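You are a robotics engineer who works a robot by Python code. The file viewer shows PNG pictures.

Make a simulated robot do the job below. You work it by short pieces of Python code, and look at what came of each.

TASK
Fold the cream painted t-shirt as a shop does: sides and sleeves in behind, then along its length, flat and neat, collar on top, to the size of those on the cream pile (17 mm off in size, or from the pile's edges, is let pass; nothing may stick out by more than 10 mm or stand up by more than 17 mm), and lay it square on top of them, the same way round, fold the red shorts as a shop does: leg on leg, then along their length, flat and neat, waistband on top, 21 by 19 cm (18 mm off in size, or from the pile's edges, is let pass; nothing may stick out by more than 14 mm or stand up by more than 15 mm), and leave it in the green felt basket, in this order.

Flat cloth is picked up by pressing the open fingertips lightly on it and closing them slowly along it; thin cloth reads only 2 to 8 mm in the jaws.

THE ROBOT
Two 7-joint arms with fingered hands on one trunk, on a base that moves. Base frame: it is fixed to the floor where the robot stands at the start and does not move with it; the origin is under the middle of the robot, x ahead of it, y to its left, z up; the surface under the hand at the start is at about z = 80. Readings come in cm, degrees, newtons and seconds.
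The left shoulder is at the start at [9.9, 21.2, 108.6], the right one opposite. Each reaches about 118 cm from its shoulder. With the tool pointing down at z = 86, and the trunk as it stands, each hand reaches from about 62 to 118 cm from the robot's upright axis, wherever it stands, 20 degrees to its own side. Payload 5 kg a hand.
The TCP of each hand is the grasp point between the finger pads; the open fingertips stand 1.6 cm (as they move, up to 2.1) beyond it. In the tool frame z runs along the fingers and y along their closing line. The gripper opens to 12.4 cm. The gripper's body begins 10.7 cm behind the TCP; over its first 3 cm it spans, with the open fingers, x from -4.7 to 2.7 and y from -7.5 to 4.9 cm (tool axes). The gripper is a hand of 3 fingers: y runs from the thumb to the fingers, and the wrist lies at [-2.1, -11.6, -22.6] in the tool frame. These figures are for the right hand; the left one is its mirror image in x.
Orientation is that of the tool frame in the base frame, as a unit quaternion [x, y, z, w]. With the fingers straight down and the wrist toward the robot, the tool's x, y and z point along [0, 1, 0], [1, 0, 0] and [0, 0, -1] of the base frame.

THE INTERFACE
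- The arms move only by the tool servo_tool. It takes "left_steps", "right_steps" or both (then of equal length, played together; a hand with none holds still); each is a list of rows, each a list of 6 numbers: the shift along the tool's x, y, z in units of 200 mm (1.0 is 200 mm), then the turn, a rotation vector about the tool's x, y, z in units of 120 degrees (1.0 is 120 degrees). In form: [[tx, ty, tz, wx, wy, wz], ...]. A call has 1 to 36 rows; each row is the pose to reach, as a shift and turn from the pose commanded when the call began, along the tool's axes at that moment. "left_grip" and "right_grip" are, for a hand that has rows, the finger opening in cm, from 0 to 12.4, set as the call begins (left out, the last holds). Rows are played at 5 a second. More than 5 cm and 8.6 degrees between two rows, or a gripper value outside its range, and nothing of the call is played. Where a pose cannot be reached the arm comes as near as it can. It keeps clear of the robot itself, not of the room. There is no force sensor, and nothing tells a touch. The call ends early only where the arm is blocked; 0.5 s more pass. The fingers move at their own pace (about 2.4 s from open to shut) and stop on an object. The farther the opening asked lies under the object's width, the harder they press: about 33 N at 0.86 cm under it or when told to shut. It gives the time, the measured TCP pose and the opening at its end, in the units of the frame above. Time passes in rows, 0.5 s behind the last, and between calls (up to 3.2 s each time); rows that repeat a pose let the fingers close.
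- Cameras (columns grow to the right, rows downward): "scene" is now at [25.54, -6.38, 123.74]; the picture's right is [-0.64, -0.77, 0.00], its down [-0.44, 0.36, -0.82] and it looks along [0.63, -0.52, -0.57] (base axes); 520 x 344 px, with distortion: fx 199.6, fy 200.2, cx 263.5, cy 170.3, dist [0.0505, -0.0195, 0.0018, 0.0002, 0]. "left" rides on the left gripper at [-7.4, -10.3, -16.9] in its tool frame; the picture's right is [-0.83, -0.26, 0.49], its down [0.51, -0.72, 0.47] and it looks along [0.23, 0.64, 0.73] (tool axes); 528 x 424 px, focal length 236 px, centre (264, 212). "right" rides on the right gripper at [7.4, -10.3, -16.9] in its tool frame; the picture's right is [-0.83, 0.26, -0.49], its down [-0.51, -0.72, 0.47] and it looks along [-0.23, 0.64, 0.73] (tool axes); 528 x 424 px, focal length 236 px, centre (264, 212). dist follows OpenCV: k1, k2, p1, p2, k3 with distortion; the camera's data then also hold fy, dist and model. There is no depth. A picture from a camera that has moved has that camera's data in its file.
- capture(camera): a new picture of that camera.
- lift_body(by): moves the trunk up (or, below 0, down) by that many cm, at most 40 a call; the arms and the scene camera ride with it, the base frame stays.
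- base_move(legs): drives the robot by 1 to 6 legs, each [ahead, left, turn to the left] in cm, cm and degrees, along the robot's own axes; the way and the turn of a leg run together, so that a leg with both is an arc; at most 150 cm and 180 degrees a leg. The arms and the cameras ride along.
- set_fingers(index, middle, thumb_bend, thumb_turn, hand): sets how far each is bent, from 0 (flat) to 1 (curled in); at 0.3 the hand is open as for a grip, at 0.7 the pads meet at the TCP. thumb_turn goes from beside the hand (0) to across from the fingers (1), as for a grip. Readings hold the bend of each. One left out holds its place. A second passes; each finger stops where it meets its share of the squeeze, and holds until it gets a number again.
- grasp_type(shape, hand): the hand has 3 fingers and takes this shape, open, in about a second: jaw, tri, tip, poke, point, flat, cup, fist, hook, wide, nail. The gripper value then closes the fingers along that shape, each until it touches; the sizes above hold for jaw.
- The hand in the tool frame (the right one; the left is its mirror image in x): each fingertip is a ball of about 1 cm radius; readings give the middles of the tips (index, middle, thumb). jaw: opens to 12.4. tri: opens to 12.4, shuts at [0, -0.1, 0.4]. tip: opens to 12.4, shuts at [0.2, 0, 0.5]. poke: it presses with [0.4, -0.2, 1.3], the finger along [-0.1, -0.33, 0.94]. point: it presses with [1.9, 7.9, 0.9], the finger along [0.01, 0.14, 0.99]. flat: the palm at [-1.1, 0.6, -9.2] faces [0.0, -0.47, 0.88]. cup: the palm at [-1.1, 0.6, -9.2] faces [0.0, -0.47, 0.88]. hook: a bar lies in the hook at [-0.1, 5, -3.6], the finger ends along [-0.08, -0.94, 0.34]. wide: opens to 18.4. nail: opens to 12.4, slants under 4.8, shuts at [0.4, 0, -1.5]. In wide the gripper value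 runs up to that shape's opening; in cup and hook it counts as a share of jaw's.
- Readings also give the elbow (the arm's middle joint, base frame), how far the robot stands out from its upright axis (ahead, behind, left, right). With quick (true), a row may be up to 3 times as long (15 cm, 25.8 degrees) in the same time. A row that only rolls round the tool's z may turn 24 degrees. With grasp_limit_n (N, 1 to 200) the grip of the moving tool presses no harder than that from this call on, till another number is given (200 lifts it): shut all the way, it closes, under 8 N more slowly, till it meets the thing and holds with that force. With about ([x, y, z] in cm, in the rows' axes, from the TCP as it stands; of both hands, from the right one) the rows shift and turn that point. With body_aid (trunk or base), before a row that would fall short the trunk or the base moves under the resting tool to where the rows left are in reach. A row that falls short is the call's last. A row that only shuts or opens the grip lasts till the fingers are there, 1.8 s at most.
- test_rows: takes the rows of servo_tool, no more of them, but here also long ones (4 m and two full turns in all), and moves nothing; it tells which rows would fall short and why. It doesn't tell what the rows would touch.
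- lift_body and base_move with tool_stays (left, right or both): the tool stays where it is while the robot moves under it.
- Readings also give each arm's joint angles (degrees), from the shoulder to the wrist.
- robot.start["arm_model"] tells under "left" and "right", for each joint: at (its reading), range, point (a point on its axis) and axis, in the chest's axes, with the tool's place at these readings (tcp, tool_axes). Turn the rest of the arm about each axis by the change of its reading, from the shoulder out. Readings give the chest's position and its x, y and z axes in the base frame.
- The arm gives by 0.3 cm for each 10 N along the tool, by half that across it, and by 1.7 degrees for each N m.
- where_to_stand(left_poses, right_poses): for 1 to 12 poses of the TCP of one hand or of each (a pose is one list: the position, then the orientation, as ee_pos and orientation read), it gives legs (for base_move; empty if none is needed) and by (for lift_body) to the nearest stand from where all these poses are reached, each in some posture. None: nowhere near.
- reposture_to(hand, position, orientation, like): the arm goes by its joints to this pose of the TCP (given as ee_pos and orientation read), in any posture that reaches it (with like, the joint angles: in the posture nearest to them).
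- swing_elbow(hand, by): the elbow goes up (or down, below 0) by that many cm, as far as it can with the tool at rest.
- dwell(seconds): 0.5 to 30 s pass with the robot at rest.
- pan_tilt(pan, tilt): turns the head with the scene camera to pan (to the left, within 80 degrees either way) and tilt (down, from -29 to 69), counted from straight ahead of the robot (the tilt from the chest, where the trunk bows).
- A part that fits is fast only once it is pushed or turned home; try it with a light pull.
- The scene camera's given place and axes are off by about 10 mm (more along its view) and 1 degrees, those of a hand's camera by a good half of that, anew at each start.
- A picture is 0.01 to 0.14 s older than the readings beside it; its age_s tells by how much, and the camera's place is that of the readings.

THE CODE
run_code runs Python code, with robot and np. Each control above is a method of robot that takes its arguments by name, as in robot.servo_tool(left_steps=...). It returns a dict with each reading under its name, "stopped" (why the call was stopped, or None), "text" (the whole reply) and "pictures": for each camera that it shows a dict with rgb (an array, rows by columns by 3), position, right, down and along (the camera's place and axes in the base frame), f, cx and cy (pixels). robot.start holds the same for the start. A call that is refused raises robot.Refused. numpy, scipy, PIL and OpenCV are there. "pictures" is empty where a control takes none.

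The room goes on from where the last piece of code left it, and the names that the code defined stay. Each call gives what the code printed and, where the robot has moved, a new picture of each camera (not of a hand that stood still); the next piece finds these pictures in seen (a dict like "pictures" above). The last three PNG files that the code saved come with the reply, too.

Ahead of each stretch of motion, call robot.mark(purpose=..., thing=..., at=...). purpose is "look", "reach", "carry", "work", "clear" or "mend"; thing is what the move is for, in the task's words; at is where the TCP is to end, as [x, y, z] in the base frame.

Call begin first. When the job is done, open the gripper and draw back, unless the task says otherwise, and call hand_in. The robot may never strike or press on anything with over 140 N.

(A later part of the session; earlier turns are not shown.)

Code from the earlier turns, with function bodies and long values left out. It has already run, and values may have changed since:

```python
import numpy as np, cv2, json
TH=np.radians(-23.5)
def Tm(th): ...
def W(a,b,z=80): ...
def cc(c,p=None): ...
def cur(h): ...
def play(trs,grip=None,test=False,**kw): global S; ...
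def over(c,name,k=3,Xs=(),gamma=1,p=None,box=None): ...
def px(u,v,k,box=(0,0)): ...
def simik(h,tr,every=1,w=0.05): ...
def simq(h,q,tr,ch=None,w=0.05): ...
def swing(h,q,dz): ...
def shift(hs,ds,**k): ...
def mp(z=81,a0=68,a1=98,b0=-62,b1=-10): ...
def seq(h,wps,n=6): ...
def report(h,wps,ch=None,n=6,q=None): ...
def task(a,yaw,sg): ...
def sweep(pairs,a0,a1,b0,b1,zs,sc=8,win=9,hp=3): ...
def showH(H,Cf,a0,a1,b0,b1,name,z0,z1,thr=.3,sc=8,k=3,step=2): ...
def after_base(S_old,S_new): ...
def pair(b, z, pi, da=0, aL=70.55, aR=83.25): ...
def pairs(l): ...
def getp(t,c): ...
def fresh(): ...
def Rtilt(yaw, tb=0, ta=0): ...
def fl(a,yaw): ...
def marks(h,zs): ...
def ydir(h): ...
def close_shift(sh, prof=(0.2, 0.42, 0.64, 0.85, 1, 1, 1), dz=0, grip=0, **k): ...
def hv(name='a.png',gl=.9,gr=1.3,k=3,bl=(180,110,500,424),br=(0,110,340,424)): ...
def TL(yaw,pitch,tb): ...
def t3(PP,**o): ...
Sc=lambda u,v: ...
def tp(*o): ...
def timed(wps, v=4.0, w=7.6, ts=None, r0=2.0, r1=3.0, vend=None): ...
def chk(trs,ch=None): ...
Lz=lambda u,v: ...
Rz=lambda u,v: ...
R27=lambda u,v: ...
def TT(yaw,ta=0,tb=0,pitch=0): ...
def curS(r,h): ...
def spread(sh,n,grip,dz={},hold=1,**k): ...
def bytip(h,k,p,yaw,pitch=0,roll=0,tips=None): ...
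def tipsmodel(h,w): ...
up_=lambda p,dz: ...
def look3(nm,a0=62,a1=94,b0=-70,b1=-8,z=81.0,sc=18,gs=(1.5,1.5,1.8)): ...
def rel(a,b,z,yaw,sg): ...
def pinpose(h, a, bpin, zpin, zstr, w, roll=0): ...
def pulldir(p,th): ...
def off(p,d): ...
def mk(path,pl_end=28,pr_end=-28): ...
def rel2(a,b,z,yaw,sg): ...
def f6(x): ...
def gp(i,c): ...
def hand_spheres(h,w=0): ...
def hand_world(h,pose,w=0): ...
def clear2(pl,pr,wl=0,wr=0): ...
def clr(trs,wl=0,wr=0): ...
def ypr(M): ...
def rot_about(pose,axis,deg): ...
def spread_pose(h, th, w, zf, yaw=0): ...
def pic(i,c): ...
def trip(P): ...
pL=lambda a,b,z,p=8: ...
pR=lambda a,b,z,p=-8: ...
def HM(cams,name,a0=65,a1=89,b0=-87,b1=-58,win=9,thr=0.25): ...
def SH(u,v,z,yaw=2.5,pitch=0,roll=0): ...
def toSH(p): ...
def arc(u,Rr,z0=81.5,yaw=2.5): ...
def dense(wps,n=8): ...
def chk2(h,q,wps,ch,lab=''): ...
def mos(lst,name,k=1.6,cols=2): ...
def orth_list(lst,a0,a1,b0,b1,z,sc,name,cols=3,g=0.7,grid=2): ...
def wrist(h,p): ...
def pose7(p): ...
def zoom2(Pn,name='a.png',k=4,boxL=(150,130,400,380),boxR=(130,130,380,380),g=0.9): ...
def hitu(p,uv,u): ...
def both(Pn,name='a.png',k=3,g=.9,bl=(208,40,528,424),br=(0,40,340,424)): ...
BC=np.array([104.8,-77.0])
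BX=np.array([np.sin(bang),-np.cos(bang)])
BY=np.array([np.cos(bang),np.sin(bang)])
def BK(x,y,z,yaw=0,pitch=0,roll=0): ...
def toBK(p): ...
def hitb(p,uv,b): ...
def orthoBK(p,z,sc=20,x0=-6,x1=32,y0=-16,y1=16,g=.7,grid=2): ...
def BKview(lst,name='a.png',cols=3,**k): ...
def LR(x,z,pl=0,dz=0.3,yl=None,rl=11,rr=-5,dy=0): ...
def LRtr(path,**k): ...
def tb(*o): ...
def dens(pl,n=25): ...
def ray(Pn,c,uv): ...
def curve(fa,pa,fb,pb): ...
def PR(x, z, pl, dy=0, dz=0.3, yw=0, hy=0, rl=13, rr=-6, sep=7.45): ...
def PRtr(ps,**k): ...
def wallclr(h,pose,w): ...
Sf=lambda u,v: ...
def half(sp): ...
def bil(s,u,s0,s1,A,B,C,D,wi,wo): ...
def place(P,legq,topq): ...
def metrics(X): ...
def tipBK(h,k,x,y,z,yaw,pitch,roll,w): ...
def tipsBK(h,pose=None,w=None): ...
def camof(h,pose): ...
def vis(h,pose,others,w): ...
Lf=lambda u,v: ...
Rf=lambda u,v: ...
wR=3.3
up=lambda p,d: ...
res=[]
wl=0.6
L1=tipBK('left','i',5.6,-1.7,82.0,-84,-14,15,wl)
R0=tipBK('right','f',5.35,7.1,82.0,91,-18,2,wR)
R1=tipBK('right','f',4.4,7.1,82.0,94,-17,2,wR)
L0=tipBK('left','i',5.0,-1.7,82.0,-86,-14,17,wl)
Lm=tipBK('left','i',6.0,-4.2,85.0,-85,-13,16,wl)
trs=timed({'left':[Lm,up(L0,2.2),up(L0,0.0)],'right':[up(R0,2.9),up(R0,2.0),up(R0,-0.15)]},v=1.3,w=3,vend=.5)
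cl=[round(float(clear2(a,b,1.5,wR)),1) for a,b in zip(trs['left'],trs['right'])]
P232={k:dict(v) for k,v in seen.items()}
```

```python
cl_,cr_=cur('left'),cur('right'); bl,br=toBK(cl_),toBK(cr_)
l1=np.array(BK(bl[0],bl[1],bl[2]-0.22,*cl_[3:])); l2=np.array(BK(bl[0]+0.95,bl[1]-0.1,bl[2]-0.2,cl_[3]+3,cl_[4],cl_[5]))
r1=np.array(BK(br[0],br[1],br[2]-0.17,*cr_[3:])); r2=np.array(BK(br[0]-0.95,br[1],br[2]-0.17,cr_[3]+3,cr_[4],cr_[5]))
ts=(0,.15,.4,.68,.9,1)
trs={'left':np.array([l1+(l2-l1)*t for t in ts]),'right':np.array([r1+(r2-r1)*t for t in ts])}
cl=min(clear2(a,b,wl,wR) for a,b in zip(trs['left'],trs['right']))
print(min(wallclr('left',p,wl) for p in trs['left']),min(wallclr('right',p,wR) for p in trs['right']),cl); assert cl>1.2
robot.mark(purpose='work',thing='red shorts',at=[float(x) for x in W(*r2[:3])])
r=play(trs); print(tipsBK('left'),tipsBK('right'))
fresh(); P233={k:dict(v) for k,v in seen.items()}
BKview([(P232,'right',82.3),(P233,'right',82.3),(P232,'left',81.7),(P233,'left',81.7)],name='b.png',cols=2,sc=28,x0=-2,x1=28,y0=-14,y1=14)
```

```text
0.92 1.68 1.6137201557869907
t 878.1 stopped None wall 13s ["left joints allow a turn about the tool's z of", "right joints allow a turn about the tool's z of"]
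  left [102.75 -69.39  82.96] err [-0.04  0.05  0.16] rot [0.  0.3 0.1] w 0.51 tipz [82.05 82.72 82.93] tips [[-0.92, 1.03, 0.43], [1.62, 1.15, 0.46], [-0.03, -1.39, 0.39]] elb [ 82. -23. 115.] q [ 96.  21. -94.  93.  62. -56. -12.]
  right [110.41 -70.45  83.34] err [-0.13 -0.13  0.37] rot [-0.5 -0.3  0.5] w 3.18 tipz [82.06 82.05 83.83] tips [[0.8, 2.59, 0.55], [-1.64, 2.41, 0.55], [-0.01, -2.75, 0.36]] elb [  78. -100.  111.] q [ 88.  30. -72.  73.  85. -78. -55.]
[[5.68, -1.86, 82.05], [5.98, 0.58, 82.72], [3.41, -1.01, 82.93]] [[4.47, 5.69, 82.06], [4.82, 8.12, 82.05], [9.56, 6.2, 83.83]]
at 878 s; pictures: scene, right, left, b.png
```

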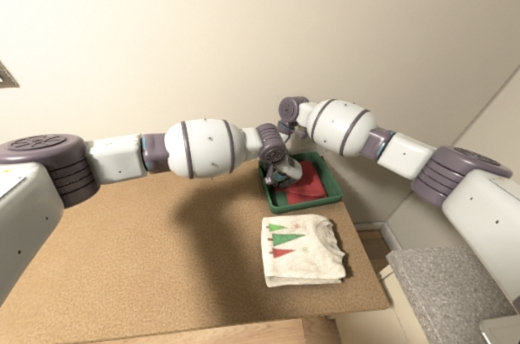

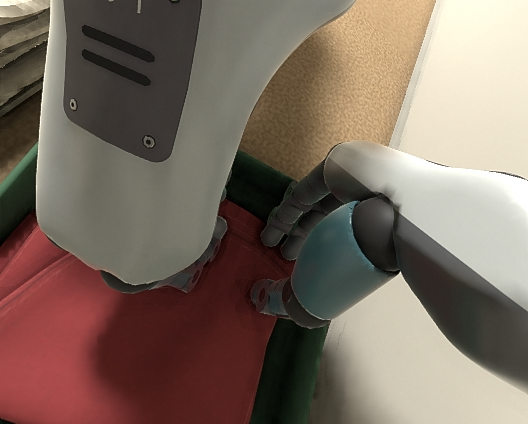

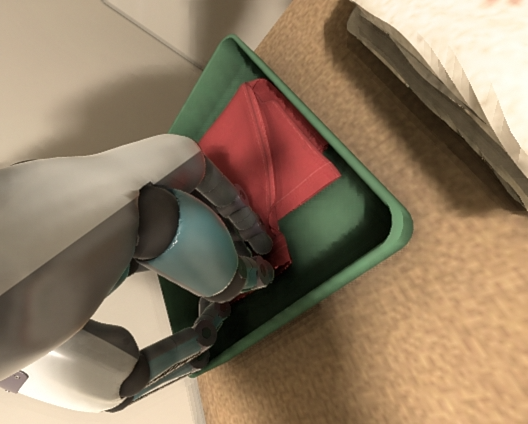

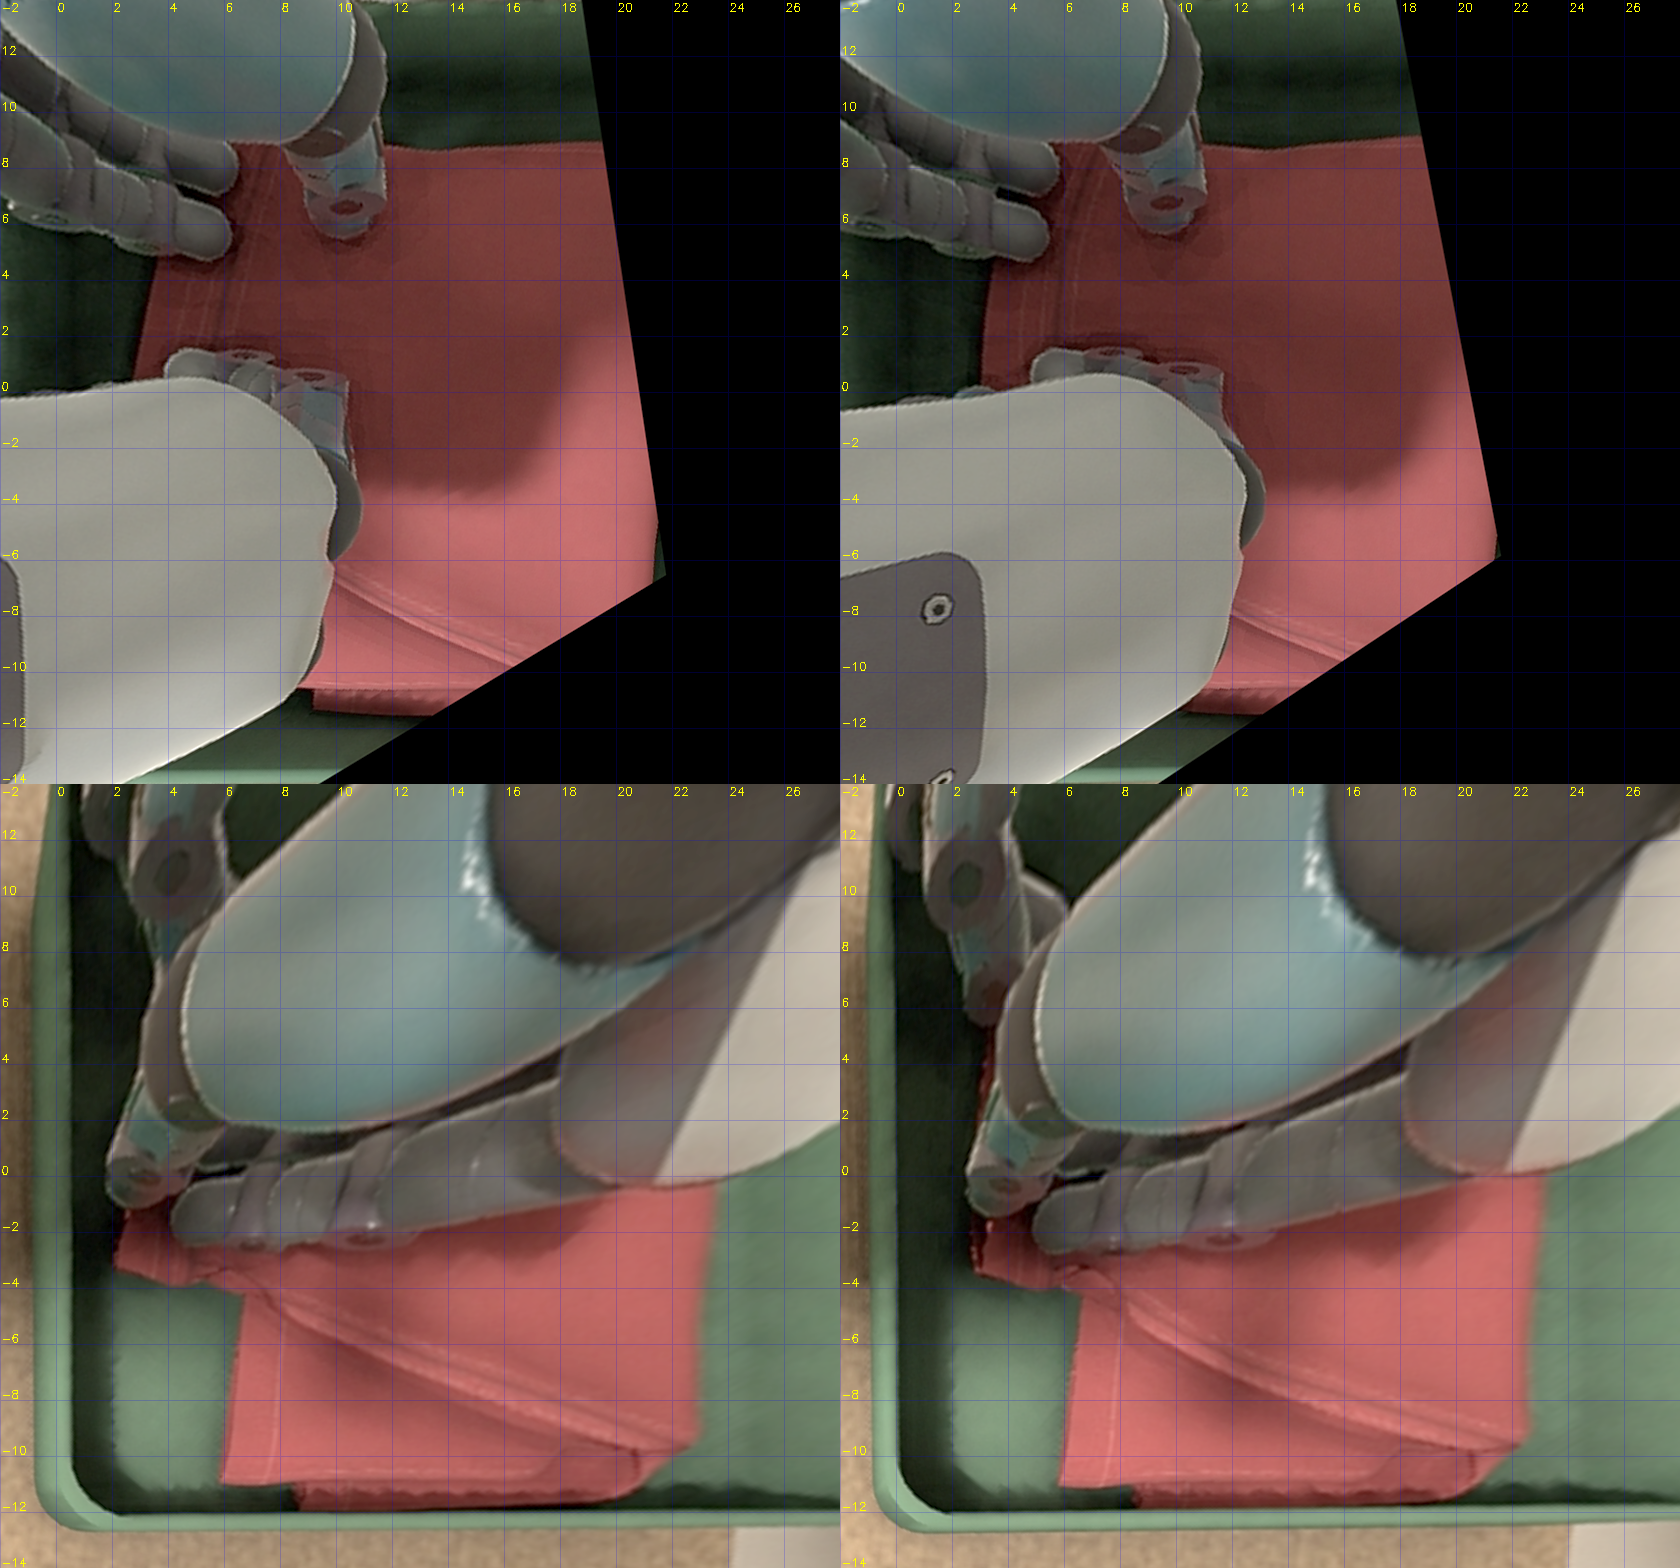

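```python
cl_,cr_=cur('left'),cur('right'); bl,br=toBK(cl_),toBK(cr_)
pr=BK(17.5,7,97,85,-12,-6); pl=BK(0.5,3.5,95.5,-74,0,10)
wl_=[up(cl_,1.0),BK(bl[0]-0.3,bl[1]-0.8,bl[2]+3.5,cl_[3],-10,17),BK(1.5,-3,91.5,-80,-3,14),pl]
wr_=[up(cr_,1.0),BK(br[0]+0.6,br[1],br[2]+3.6,cr_[3]-2,-15,2),BK(12.5,7,92.5,88,-12,-2),pr]
trs=timed({'left':wl_,'right':wr_},v=2.4,w=4,r0=3)
chk(trs); cl=[round(float(clear2(a,b,2,wR)),1) for a,b in zip(trs['left'],trs['right'])]; print(cl,min(wallclr('left',p,wl) for p in trs['left']),min(wallclr('right',p,wR) for p in trs['right']),max(wrist('right',p)[0] for p in trs['right']))
r=play(trs,test=True); assert 'every row is in reach' in r['text'] and min(cl)>1.2
robot.mark(purpose='clear',thing='red shorts',at=[float(x) for x in W(*pr[:3])])
r=play(trs)
fresh(); P234={k:dict(v) for k,v in seen.items()}
both(P234,name='a.png',g=.7,bl=(208,40,528,424))
BKview([(P234,'left',82),(P234,'right',82)],name='b.png',cols=2,sc=32,x0=-2,x1=28,y0=-14,y1=14)
over('scene','c.png',k=12,gamma=.7,p=P234['scene'],box=(250,120,355,220))
```

```text
left 12 rows; maxstep 3.0 |q6|min 52.0 err 0.0 marg 39.0 end [ 99.  31. -84.  97.  75. -52. -11.] elb [ 80. -15. 119.]
right 12 rows; maxstep 2.0 |q6|min 78.0 err 0.0 marg 36.0 end [ 91.  43. -65.  82.  89. -78. -54.] elb [  73. -110.  116.]
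[1.6, 1.7, 2.7, 4.0, 5.4, 6.1, 6.0, 5.4, 4.9, 4.8, 4.9, 5.0] 1.97 1.83 113.7
every row is in reach
left fingertips at the last pose, as now bent (base frame): [[71.2, -102.7, 94.9], [73.7, -103.1, 95.3], [72.4, -100.3, 95.1]]
right fingertips at the last pose, as now bent (base frame): [[71.2, -116.5, 96.1], [73.2, -117.8, 96.3], [69.4, -121.4, 97.4]]
t 880.9 stopped None wall 8s ["left joints allow a turn about the tool's z of", "right joints allow a turn about the tool's z of"]
  left [106.79 -64.31  95.63] err [-0.    0.2   0.13] rot [ 0.2 -0.   0.1] w 0.6 tipz [94.98 95.45 95.25] tips [[-0.92, 1.17, 0.49], [1.62, 1.15, 0.46], [-0.03, -1.39, 0.39]] elb [ 80. -15. 119.] q [100.  31. -85.  97.  75. -52. -11.]
  right [112.23 -81.02  97.16] err [-0.11 -0.06  0.16] rot [ 0.   0.1 -0.1] w 3.31 tipz [96.   96.3  97.38] tips [[0.8, 2.59, 0.55], [-1.6, 2.6, 0.49], [-0.01, -2.75, 0.36]] elb [  73. -109.  116.] q [ 91.  43. -64.  83.  89. -79. -54.]
at 881 s; pictures: scene, right, left, a.png, b.png, c.png
```

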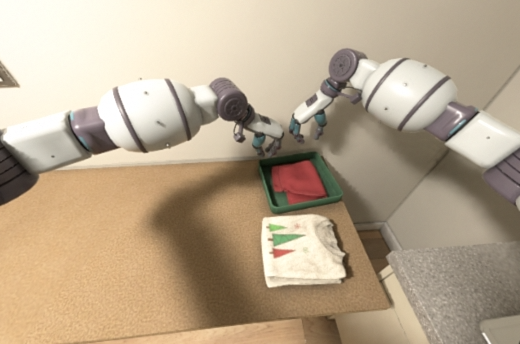

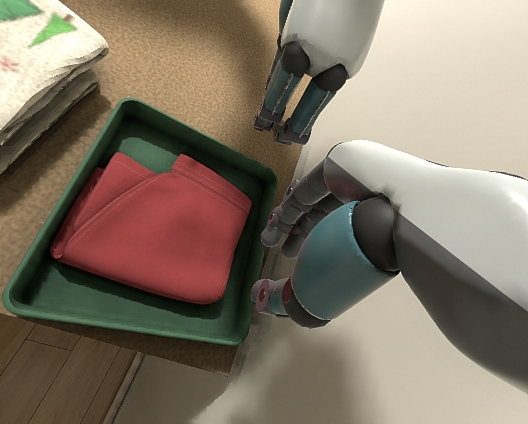

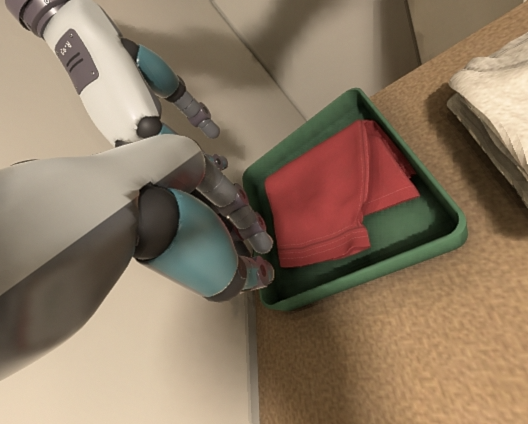

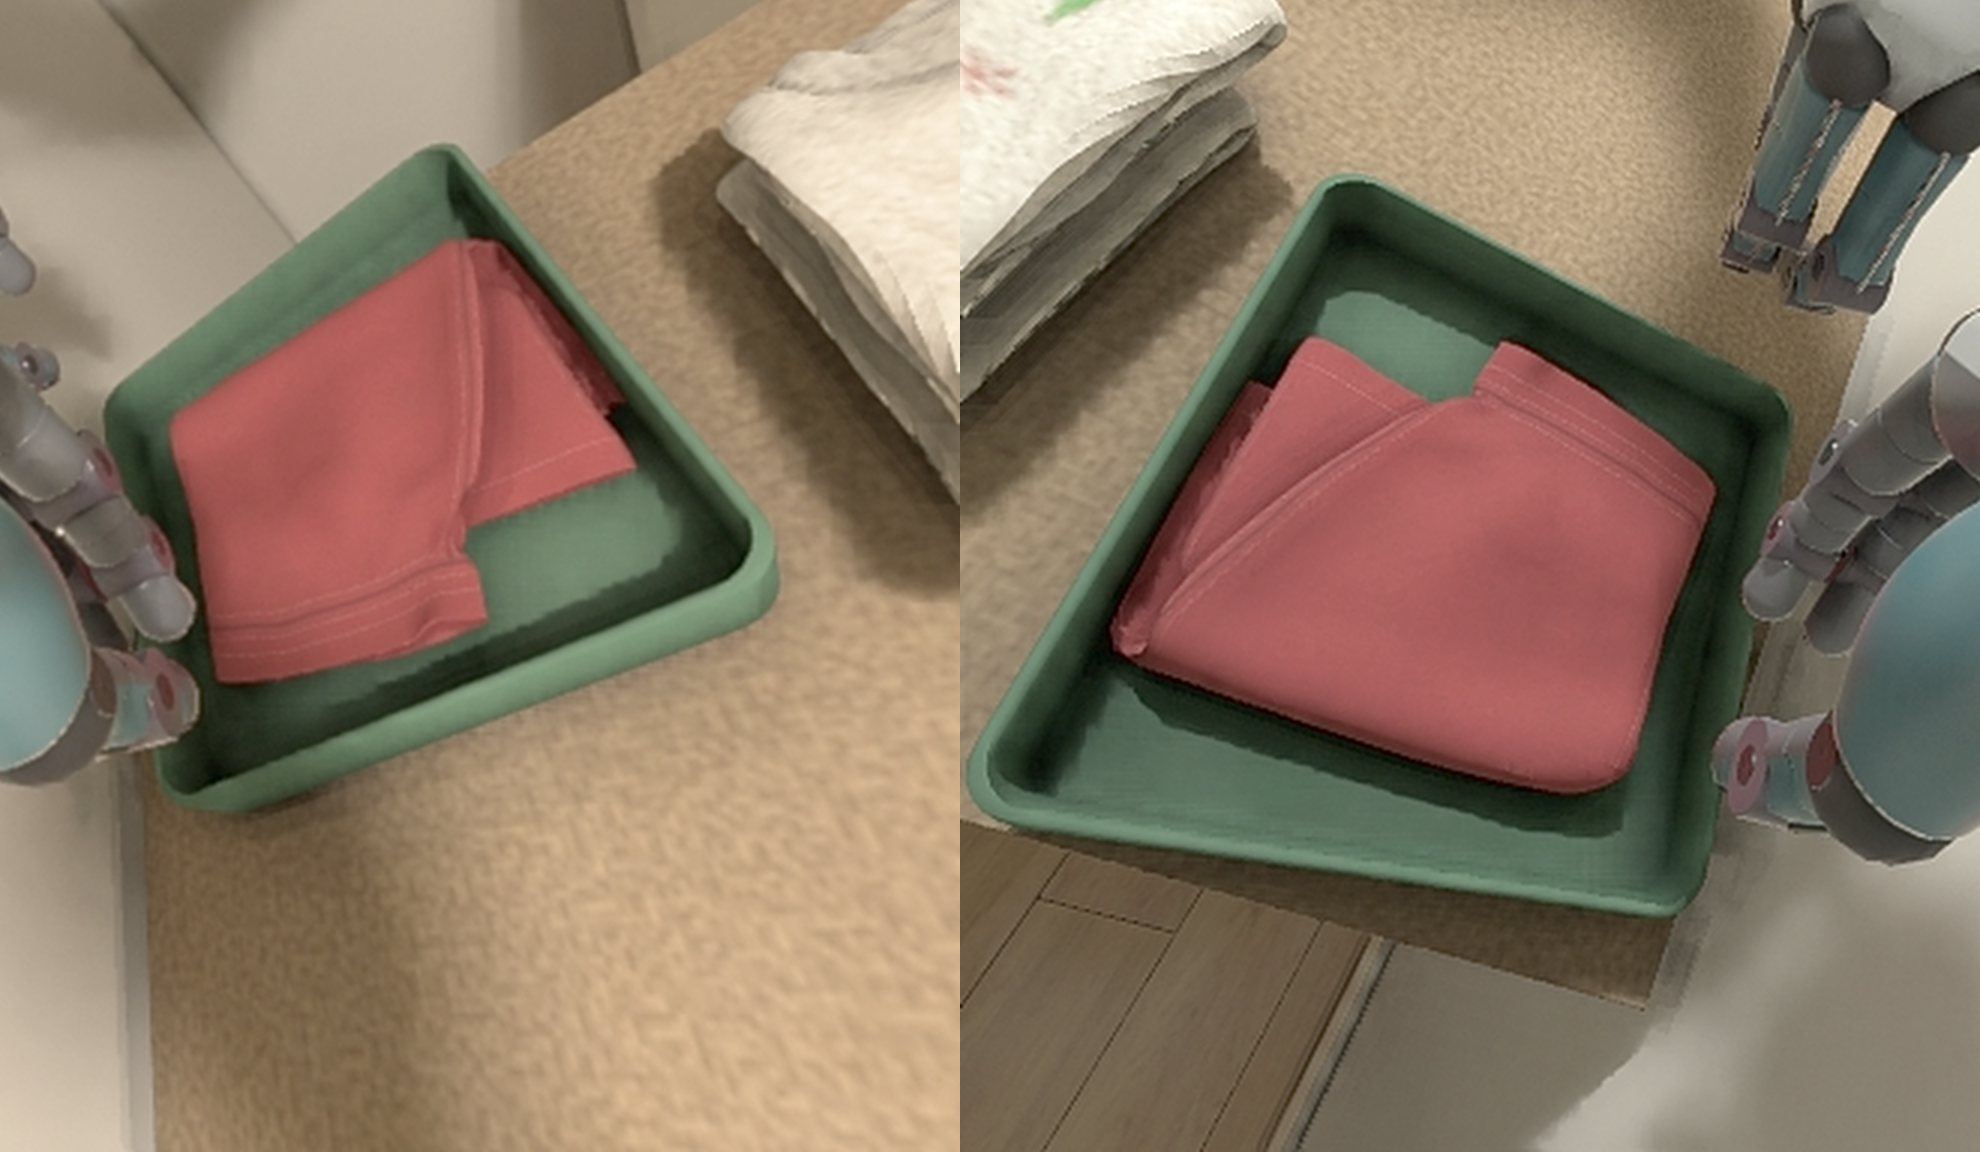

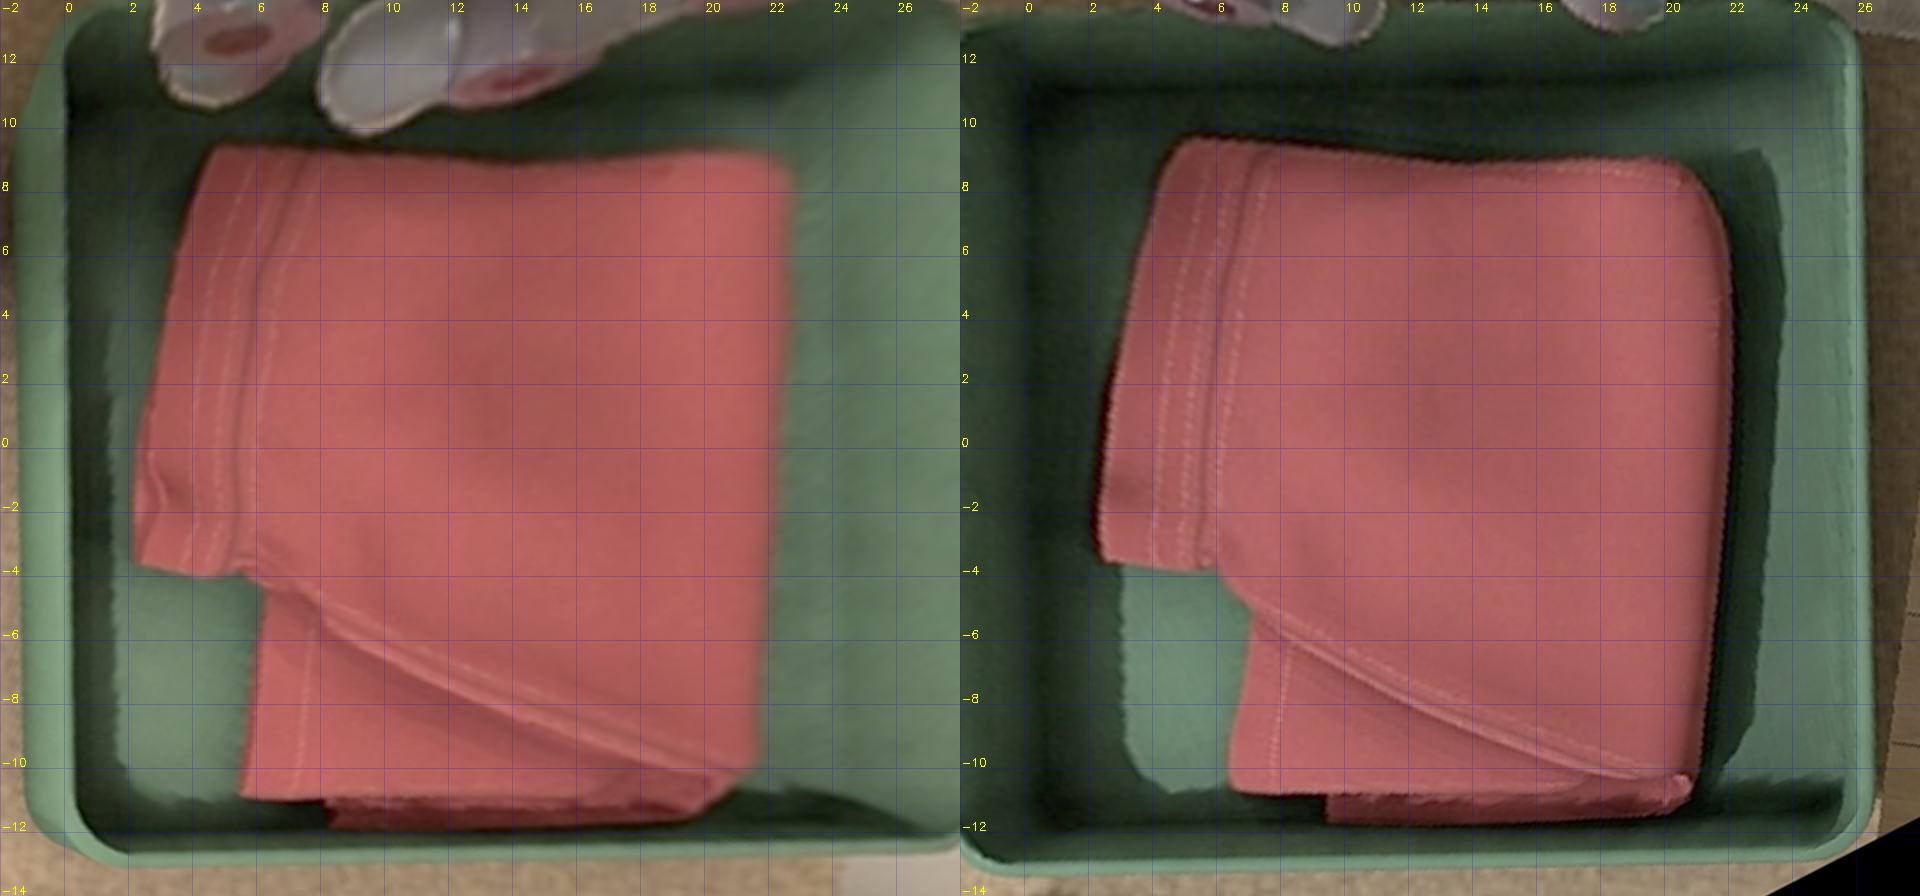

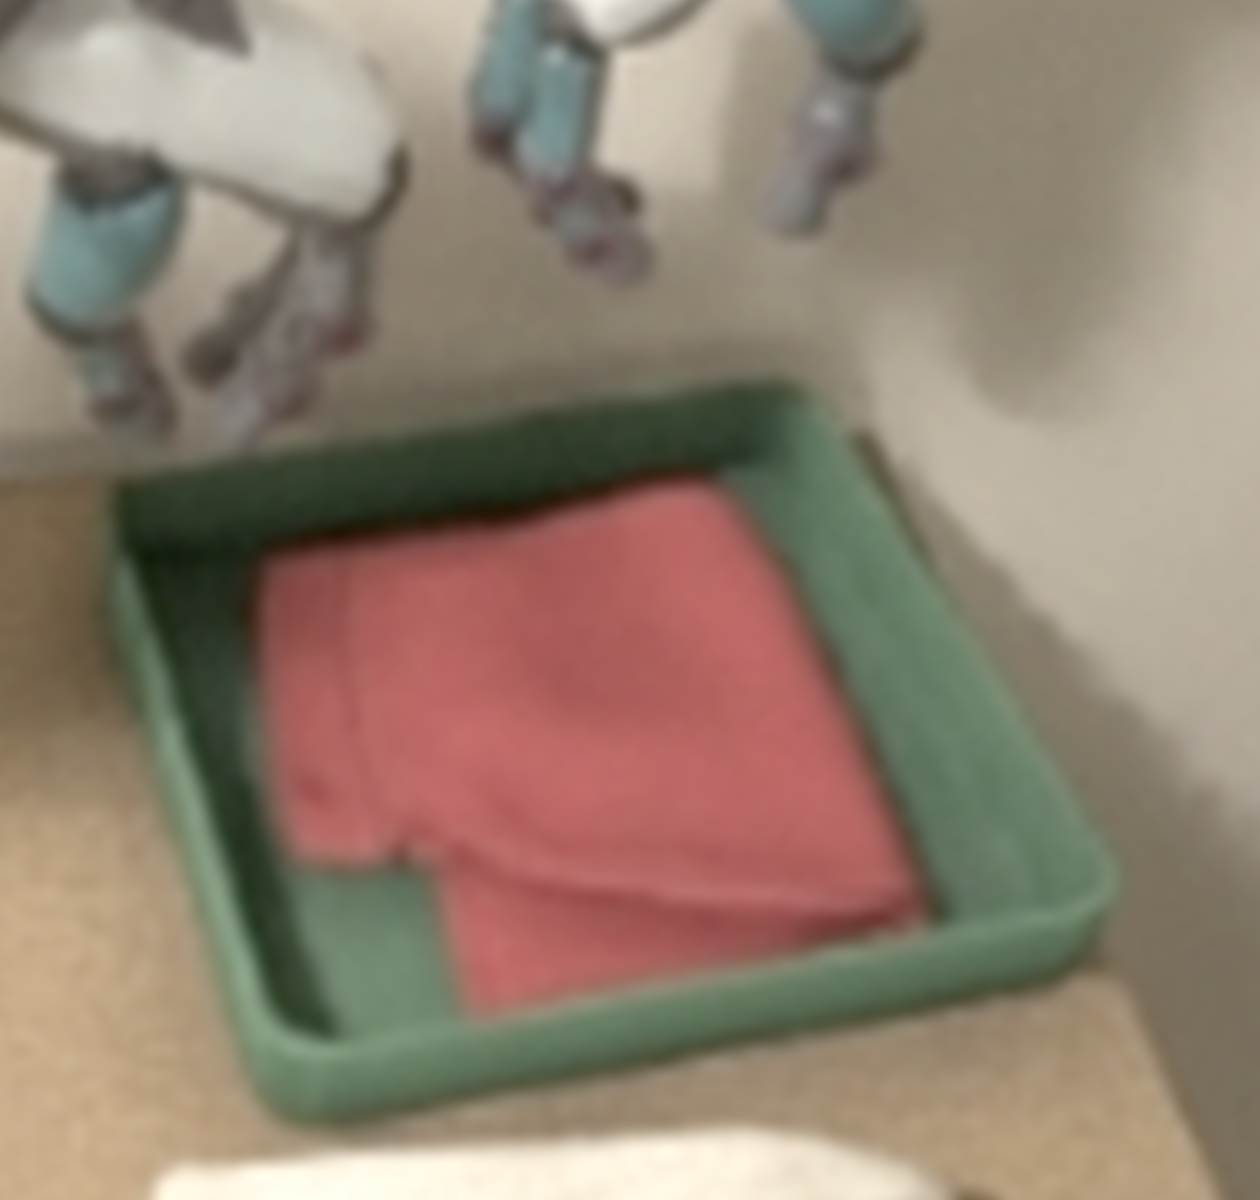

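```python
from scipy.ndimage import map_coordinates
def redmask(p):
    im=p['rgb'].astype(np.float32); f=(im[...,0]-im[...,1])/(im[...,0]+im[...,1]+8)
    return f
def projmany(p,Pt):
    Pw=Pt@Tm(TH).T; d=Pw-np.array(p['position']); xc=d@np.array(p['right']); yc=d@np.array(p['down']); zc=d@np.array(p['along']); x=xc/zc; y=yc/zc
    if p.get('dist') is not None:
        k1,k2,p1,p2,k3=p['dist']; r2=x*x+y*y; f=1+k1*r2+k2*r2*r2+k3*r2**3
        x,y=x*f+2*p1*x*y+p2*(r2+2*x*x),y*f+p1*(r2+2*y*y)+2*p2*x*y
    return p['f']*x+p['cx'],p.get('fy',p['f'])*y+p['cy']
xs=np.arange(0,26,.2); ys=np.arange(-13,12,.2); zs=np.arange(80.5,87,.1)
X,Y,Z=np.meshgrid(xs,ys,zs,indexing='ij'); Pt=np.stack([BC[0]+(X-12.65)*BX[0]+Y*BY[0],BC[1]+(X-12.65)*BX[1]+Y*BY[1],Z],-1).reshape(-1,3)
def hull(Pn,cams=('left','right','scene')):
    ok=np.ones(len(Pt),bool)
    for c in cams:
        p=cc(c,Pn[c]); f=redmask(p); u,v=projmany(p,Pt); val=map_coordinates(f,[v,u],order=1,cval=1)
        m=val>0.11
        if c=='scene': m|=(Y.ravel()<-6)
        ok&=m
    ok=ok.reshape(X.shape); return np.where(ok.any(2),zs[(ok*np.arange(len(zs))).max(2)],np.nan)
Hh=hull(P234)
np.set_printoptions(linewidth=200)
print('x   ',np.round(xs[75:115:4],1))
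for j in range(len(ys)-1,0,-5):
    if -11<ys[j]<10: print('%5.1f'%ys[j],np.round(Hh[75:115:4,j]-80.5,1))
over('left','a.png',k=9,gamma=.7,p=P234['left'],box=(255,110,430,275))
over('right','b.png',k=7,gamma=.7,p=P234['right'],box=(35,140,265,325))
```

```text
x    [15.  15.8 16.6 17.4 18.2 19.  19.8 20.6 21.4 22.2]
  9.8 [nan nan nan nan nan nan nan nan nan nan]
  8.8 [2.  2.1 2.2 2.3 2.4 2.3 2.3 1.7 nan nan]
  7.8 [3.8 3.9 4.1 4.1 4.1 3.9 3.7 3.2 2.4 nan]
  6.8 [5.6 5.7 5.7 5.5 5.2 4.8 4.2 3.5 2.7 nan]
  5.8 [6.4 6.4 6.4 6.3 5.7 5.  4.2 3.4 2.7 1.8]
  4.8 [6.4 6.4 6.4 6.4 5.6 4.9 4.1 3.4 2.7 2. ]
  3.8 [6.4 6.4 6.4 6.3 5.6 4.9 4.2 3.5 2.8 2. ]
  2.8 [6.4 6.4 6.4 6.4 5.7 4.9 4.2 3.4 2.7 1.9]
  1.8 [6.4 6.4 6.4 6.4 5.6 4.9 4.1 3.3 2.6 1.8]
  0.8 [6.4 6.4 6.4 6.3 5.5 4.8 4.  3.2 2.5 1.7]
 -0.2 [6.4 6.4 6.4 6.2 5.4 4.7 3.9 3.2 2.4 0.3]
 -1.2 [6.4 6.4 6.4 6.1 5.4 4.6 3.8 3.1 2.4 nan]
 -2.2 [6.4 6.4 6.4 6.1 5.3 4.6 3.8 3.1 2.3 nan]
 -3.2 [6.4 6.4 6.4 6.  5.3 4.5 3.8 3.  2.2 nan]
 -4.2 [6.4 6.4 6.4 5.9 5.2 4.4 3.6 2.9 2.1 nan]
 -5.2 [6.4 6.4 6.4 5.8 5.1 4.3 3.6 2.8 2.1 nan]
 -6.2 [6.4 6.4 6.4 5.7 5.  4.2 3.5 2.7 2.  nan]
 -7.2 [6.4 6.4 6.4 5.7 4.9 4.2 3.4 2.7 1.9 nan]
 -8.2 [6.4 6.4 6.4 5.6 4.9 4.1 3.4 2.6 1.8 nan]
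 -9.2 [6.4 6.4 6.4 5.6 4.9 4.1 3.4 2.6 nan nan]
-10.2 [6.4 6.4 5.8 5.  4.3 3.6 2.8 2.1 nan nan]
at 881 s; pictures: a.png, b.png
```

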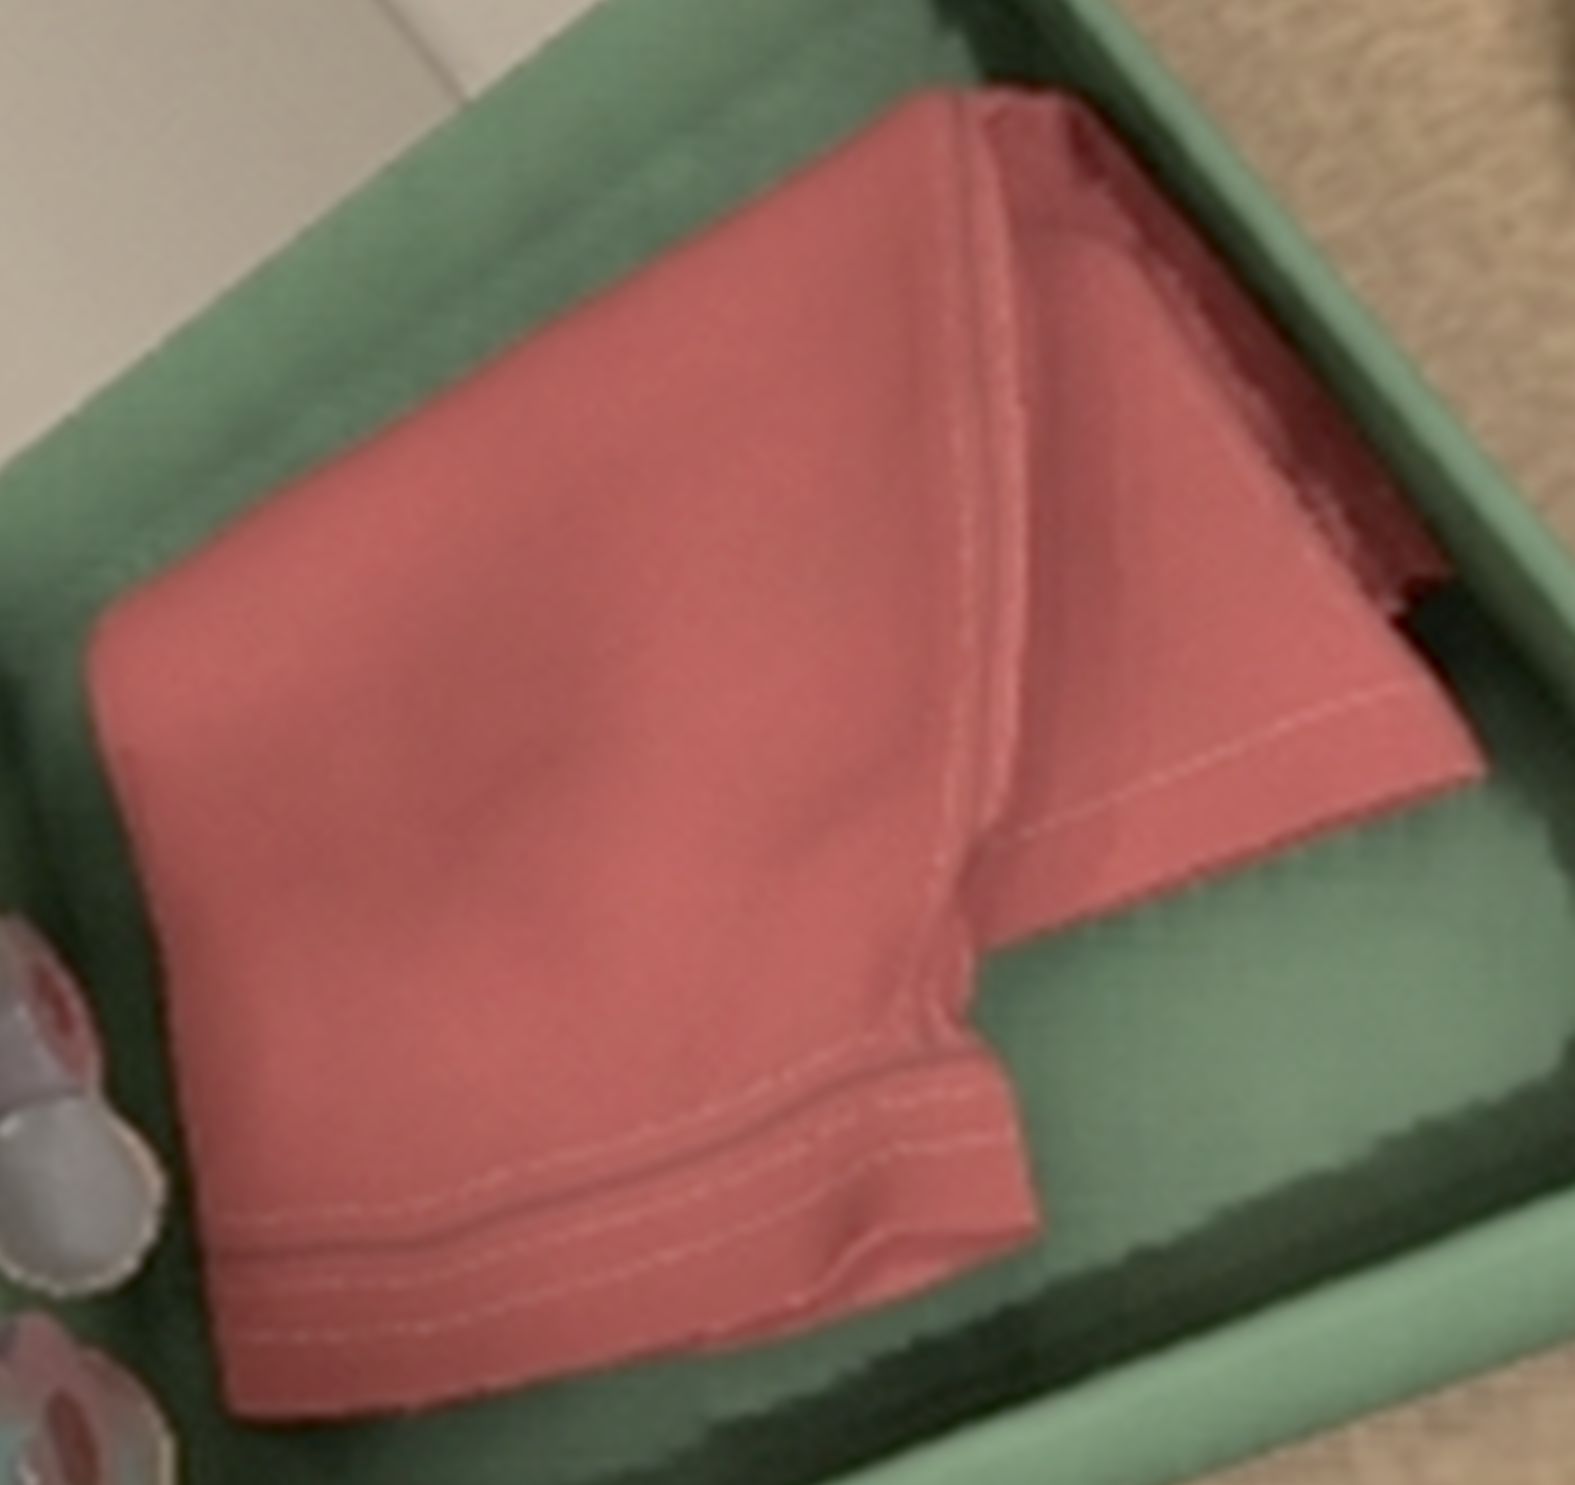

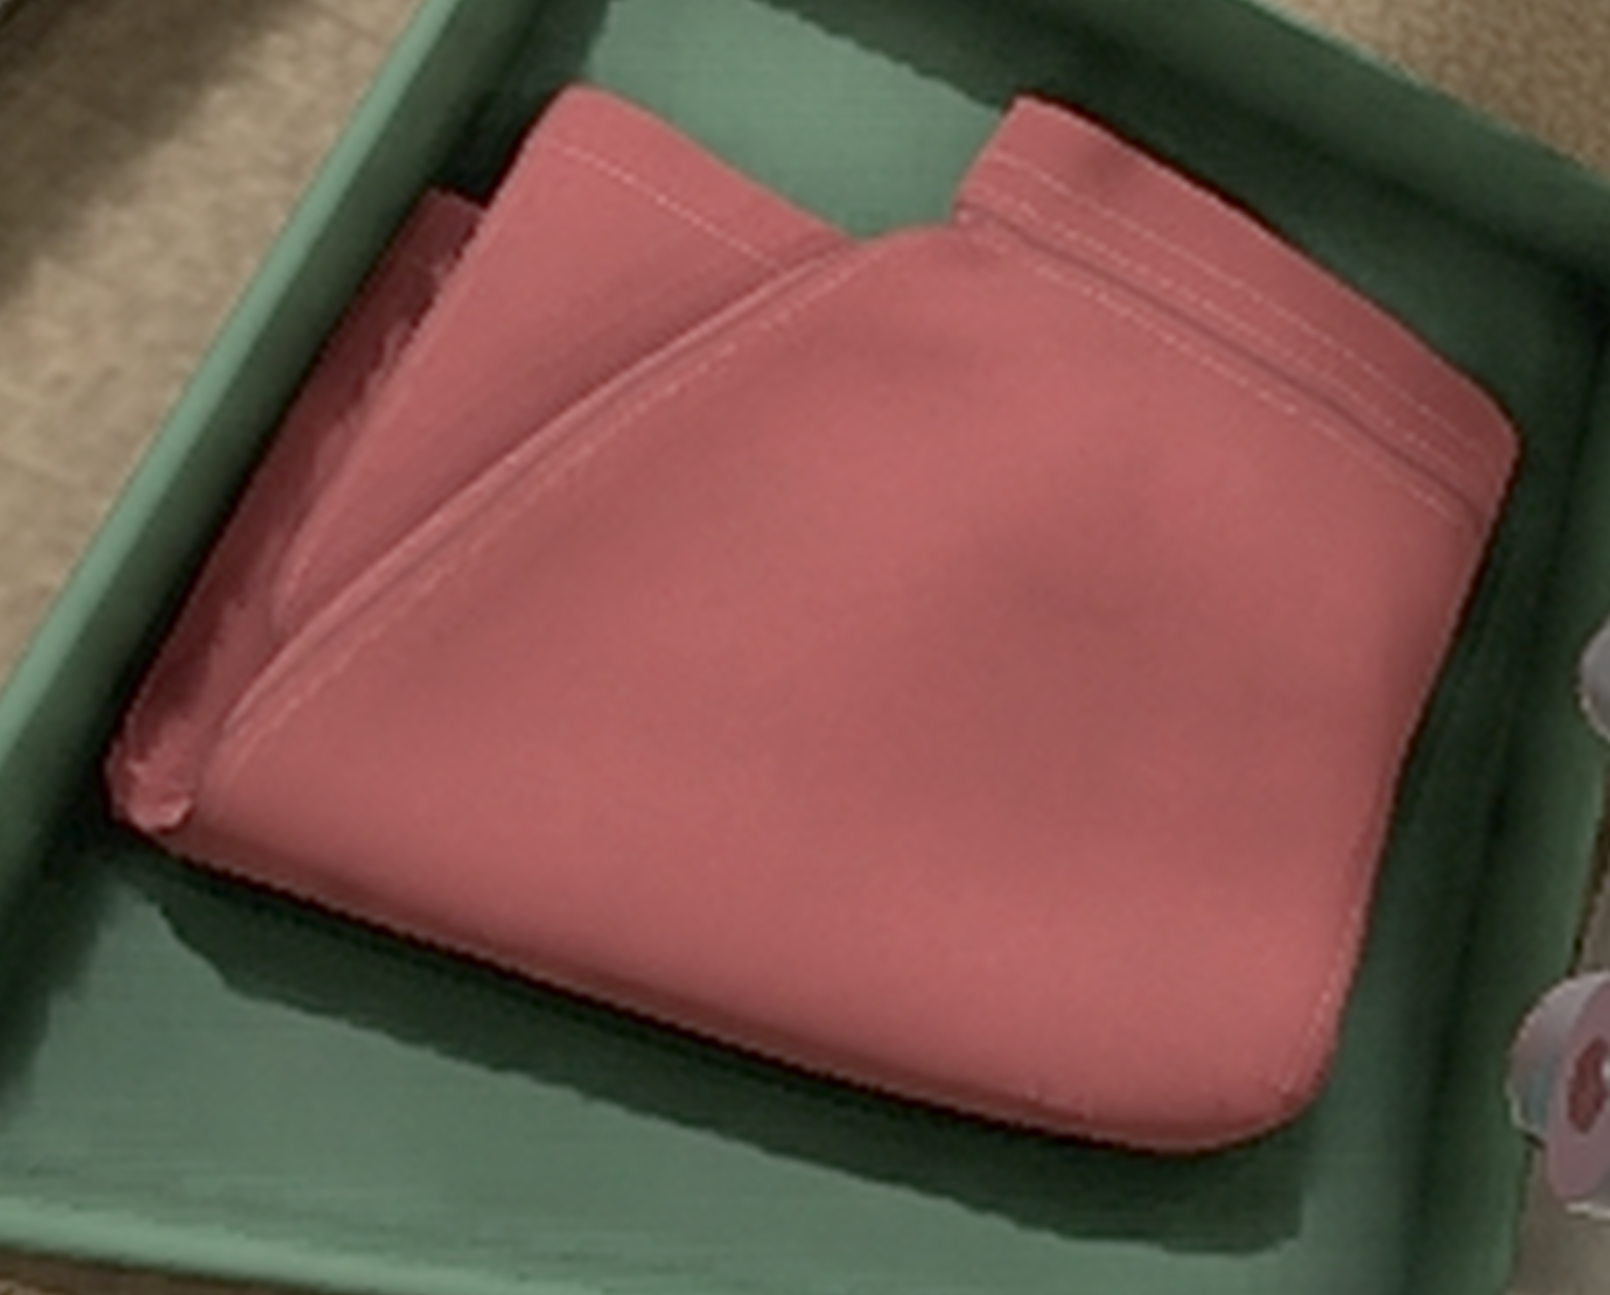

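```python
Lf=lambda u,v:(P234,'left',px(u,v,9,(255,110))); Rf=lambda u,v:(P234,'right',px(u,v,7,(35,140)))
def curve(fa,pa,fb,pb):
    B=dens(pb,30)
    for q in pa:
        res=[tp(fa(*q),fb(*b)) for b in B]; e=np.array([np.abs(np.array(r[1])).sum() for r in res]); i=e.argmin(); print(q,toBK(res[i][0]).tolist(),round(e[i],1))
print('side seam'); curve(Rf,[(228,760),(300,675),(400,600),(520,505),(640,415),(740,345),(840,278)],Lf,[(945,120),(950,250),(963,420),(968,560),(962,700),(945,830),(920,950),(900,1020)])
print('band seam'); curve(Rf,[(1000,222),(1100,275),(1200,332),(1300,395),(1400,460),(1470,510)],Lf,[(955,1055),(870,1075),(740,1135),(600,1185),(450,1235),(330,1250),(215,1255)])
C={'top leg corner':tb(Lf(1487,772),Rf(572,84)),'bot leg corner':tb(Lf(1450,572),Rf(435,188)),'bot step':tb(Lf(1065,95),Rf(108,770)),'top step':tb(Lf(1112,240),Rf(275,600)),'waist outer':tb(Lf(1040,1228),Rf(1020,97)),'waist inner':tb(Lf(228,1412),Rf(1520,440))}
for k,v in C.items(): print(k,v)
# same-ply check of the floor height by the shadow corner
print('floor (shadow corner)',tb(Lf(1215,1145),Rf(600,20)) if False else '')
BKview([(P234,'scene',82.5),(P234,'right',82.5),(P234,'left',82.5)],name='b.png',cols=3,sc=22,x0=-2,x1=27,y0=-14,y1=14)
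```

```text
side seam
(228, 760) [19.68, -9.82, 83.04] 0.9
(300, 675) [18.28, -9.48, 83.66] 0.0
(400, 600) [16.74, -8.82, 83.49] 0.3
(520, 505) [14.61, -8.01, 83.19] 0.1
(640, 415) [12.33, -7.06, 82.89] 0.2
(740, 345) [10.35, -6.13, 82.7] 0.1
(840, 278) [8.35, -5.1, 82.75] 0.0
band seam
(1000, 222) [5.34, -2.85, 81.76] 0.0
(1100, 275) [5.49, -0.58, 81.72] 0.1
(1200, 332) [5.73, 1.81, 81.66] 0.0
(1300, 395) [6.1, 4.4, 81.55] 0.1
(1400, 460) [6.74, 6.99, 81.86] 0.0
(1470, 510) [7.36, 8.82, 82.2] 0.2
top leg corner ([6.01, -10.89, 80.94], [[-0.5, 0.3], [-0.5, -0.2]])
bot leg corner ([9.02, -11.93, 80.84], [[-0.3, 0.2], [-0.3, -0.1]])
bot step ([20.16, -11.49, 81.47], [[-0.2, 0.2], [-0.4, -0.1]])
top step ([16.98, -10.8, 81.35], [[-0.5, 0.5], [-1.0, -0.2]])
waist outer ([2.39, -3.52, 81.73], [[-0.4, 0.2], [-0.3, -0.1]])
waist inner ([4.91, 9.75, 81.67], [[-0.4, 0.2], [-0.4, -0.0]])
floor (shadow corner)
at 881 s; pictures: b.png
```

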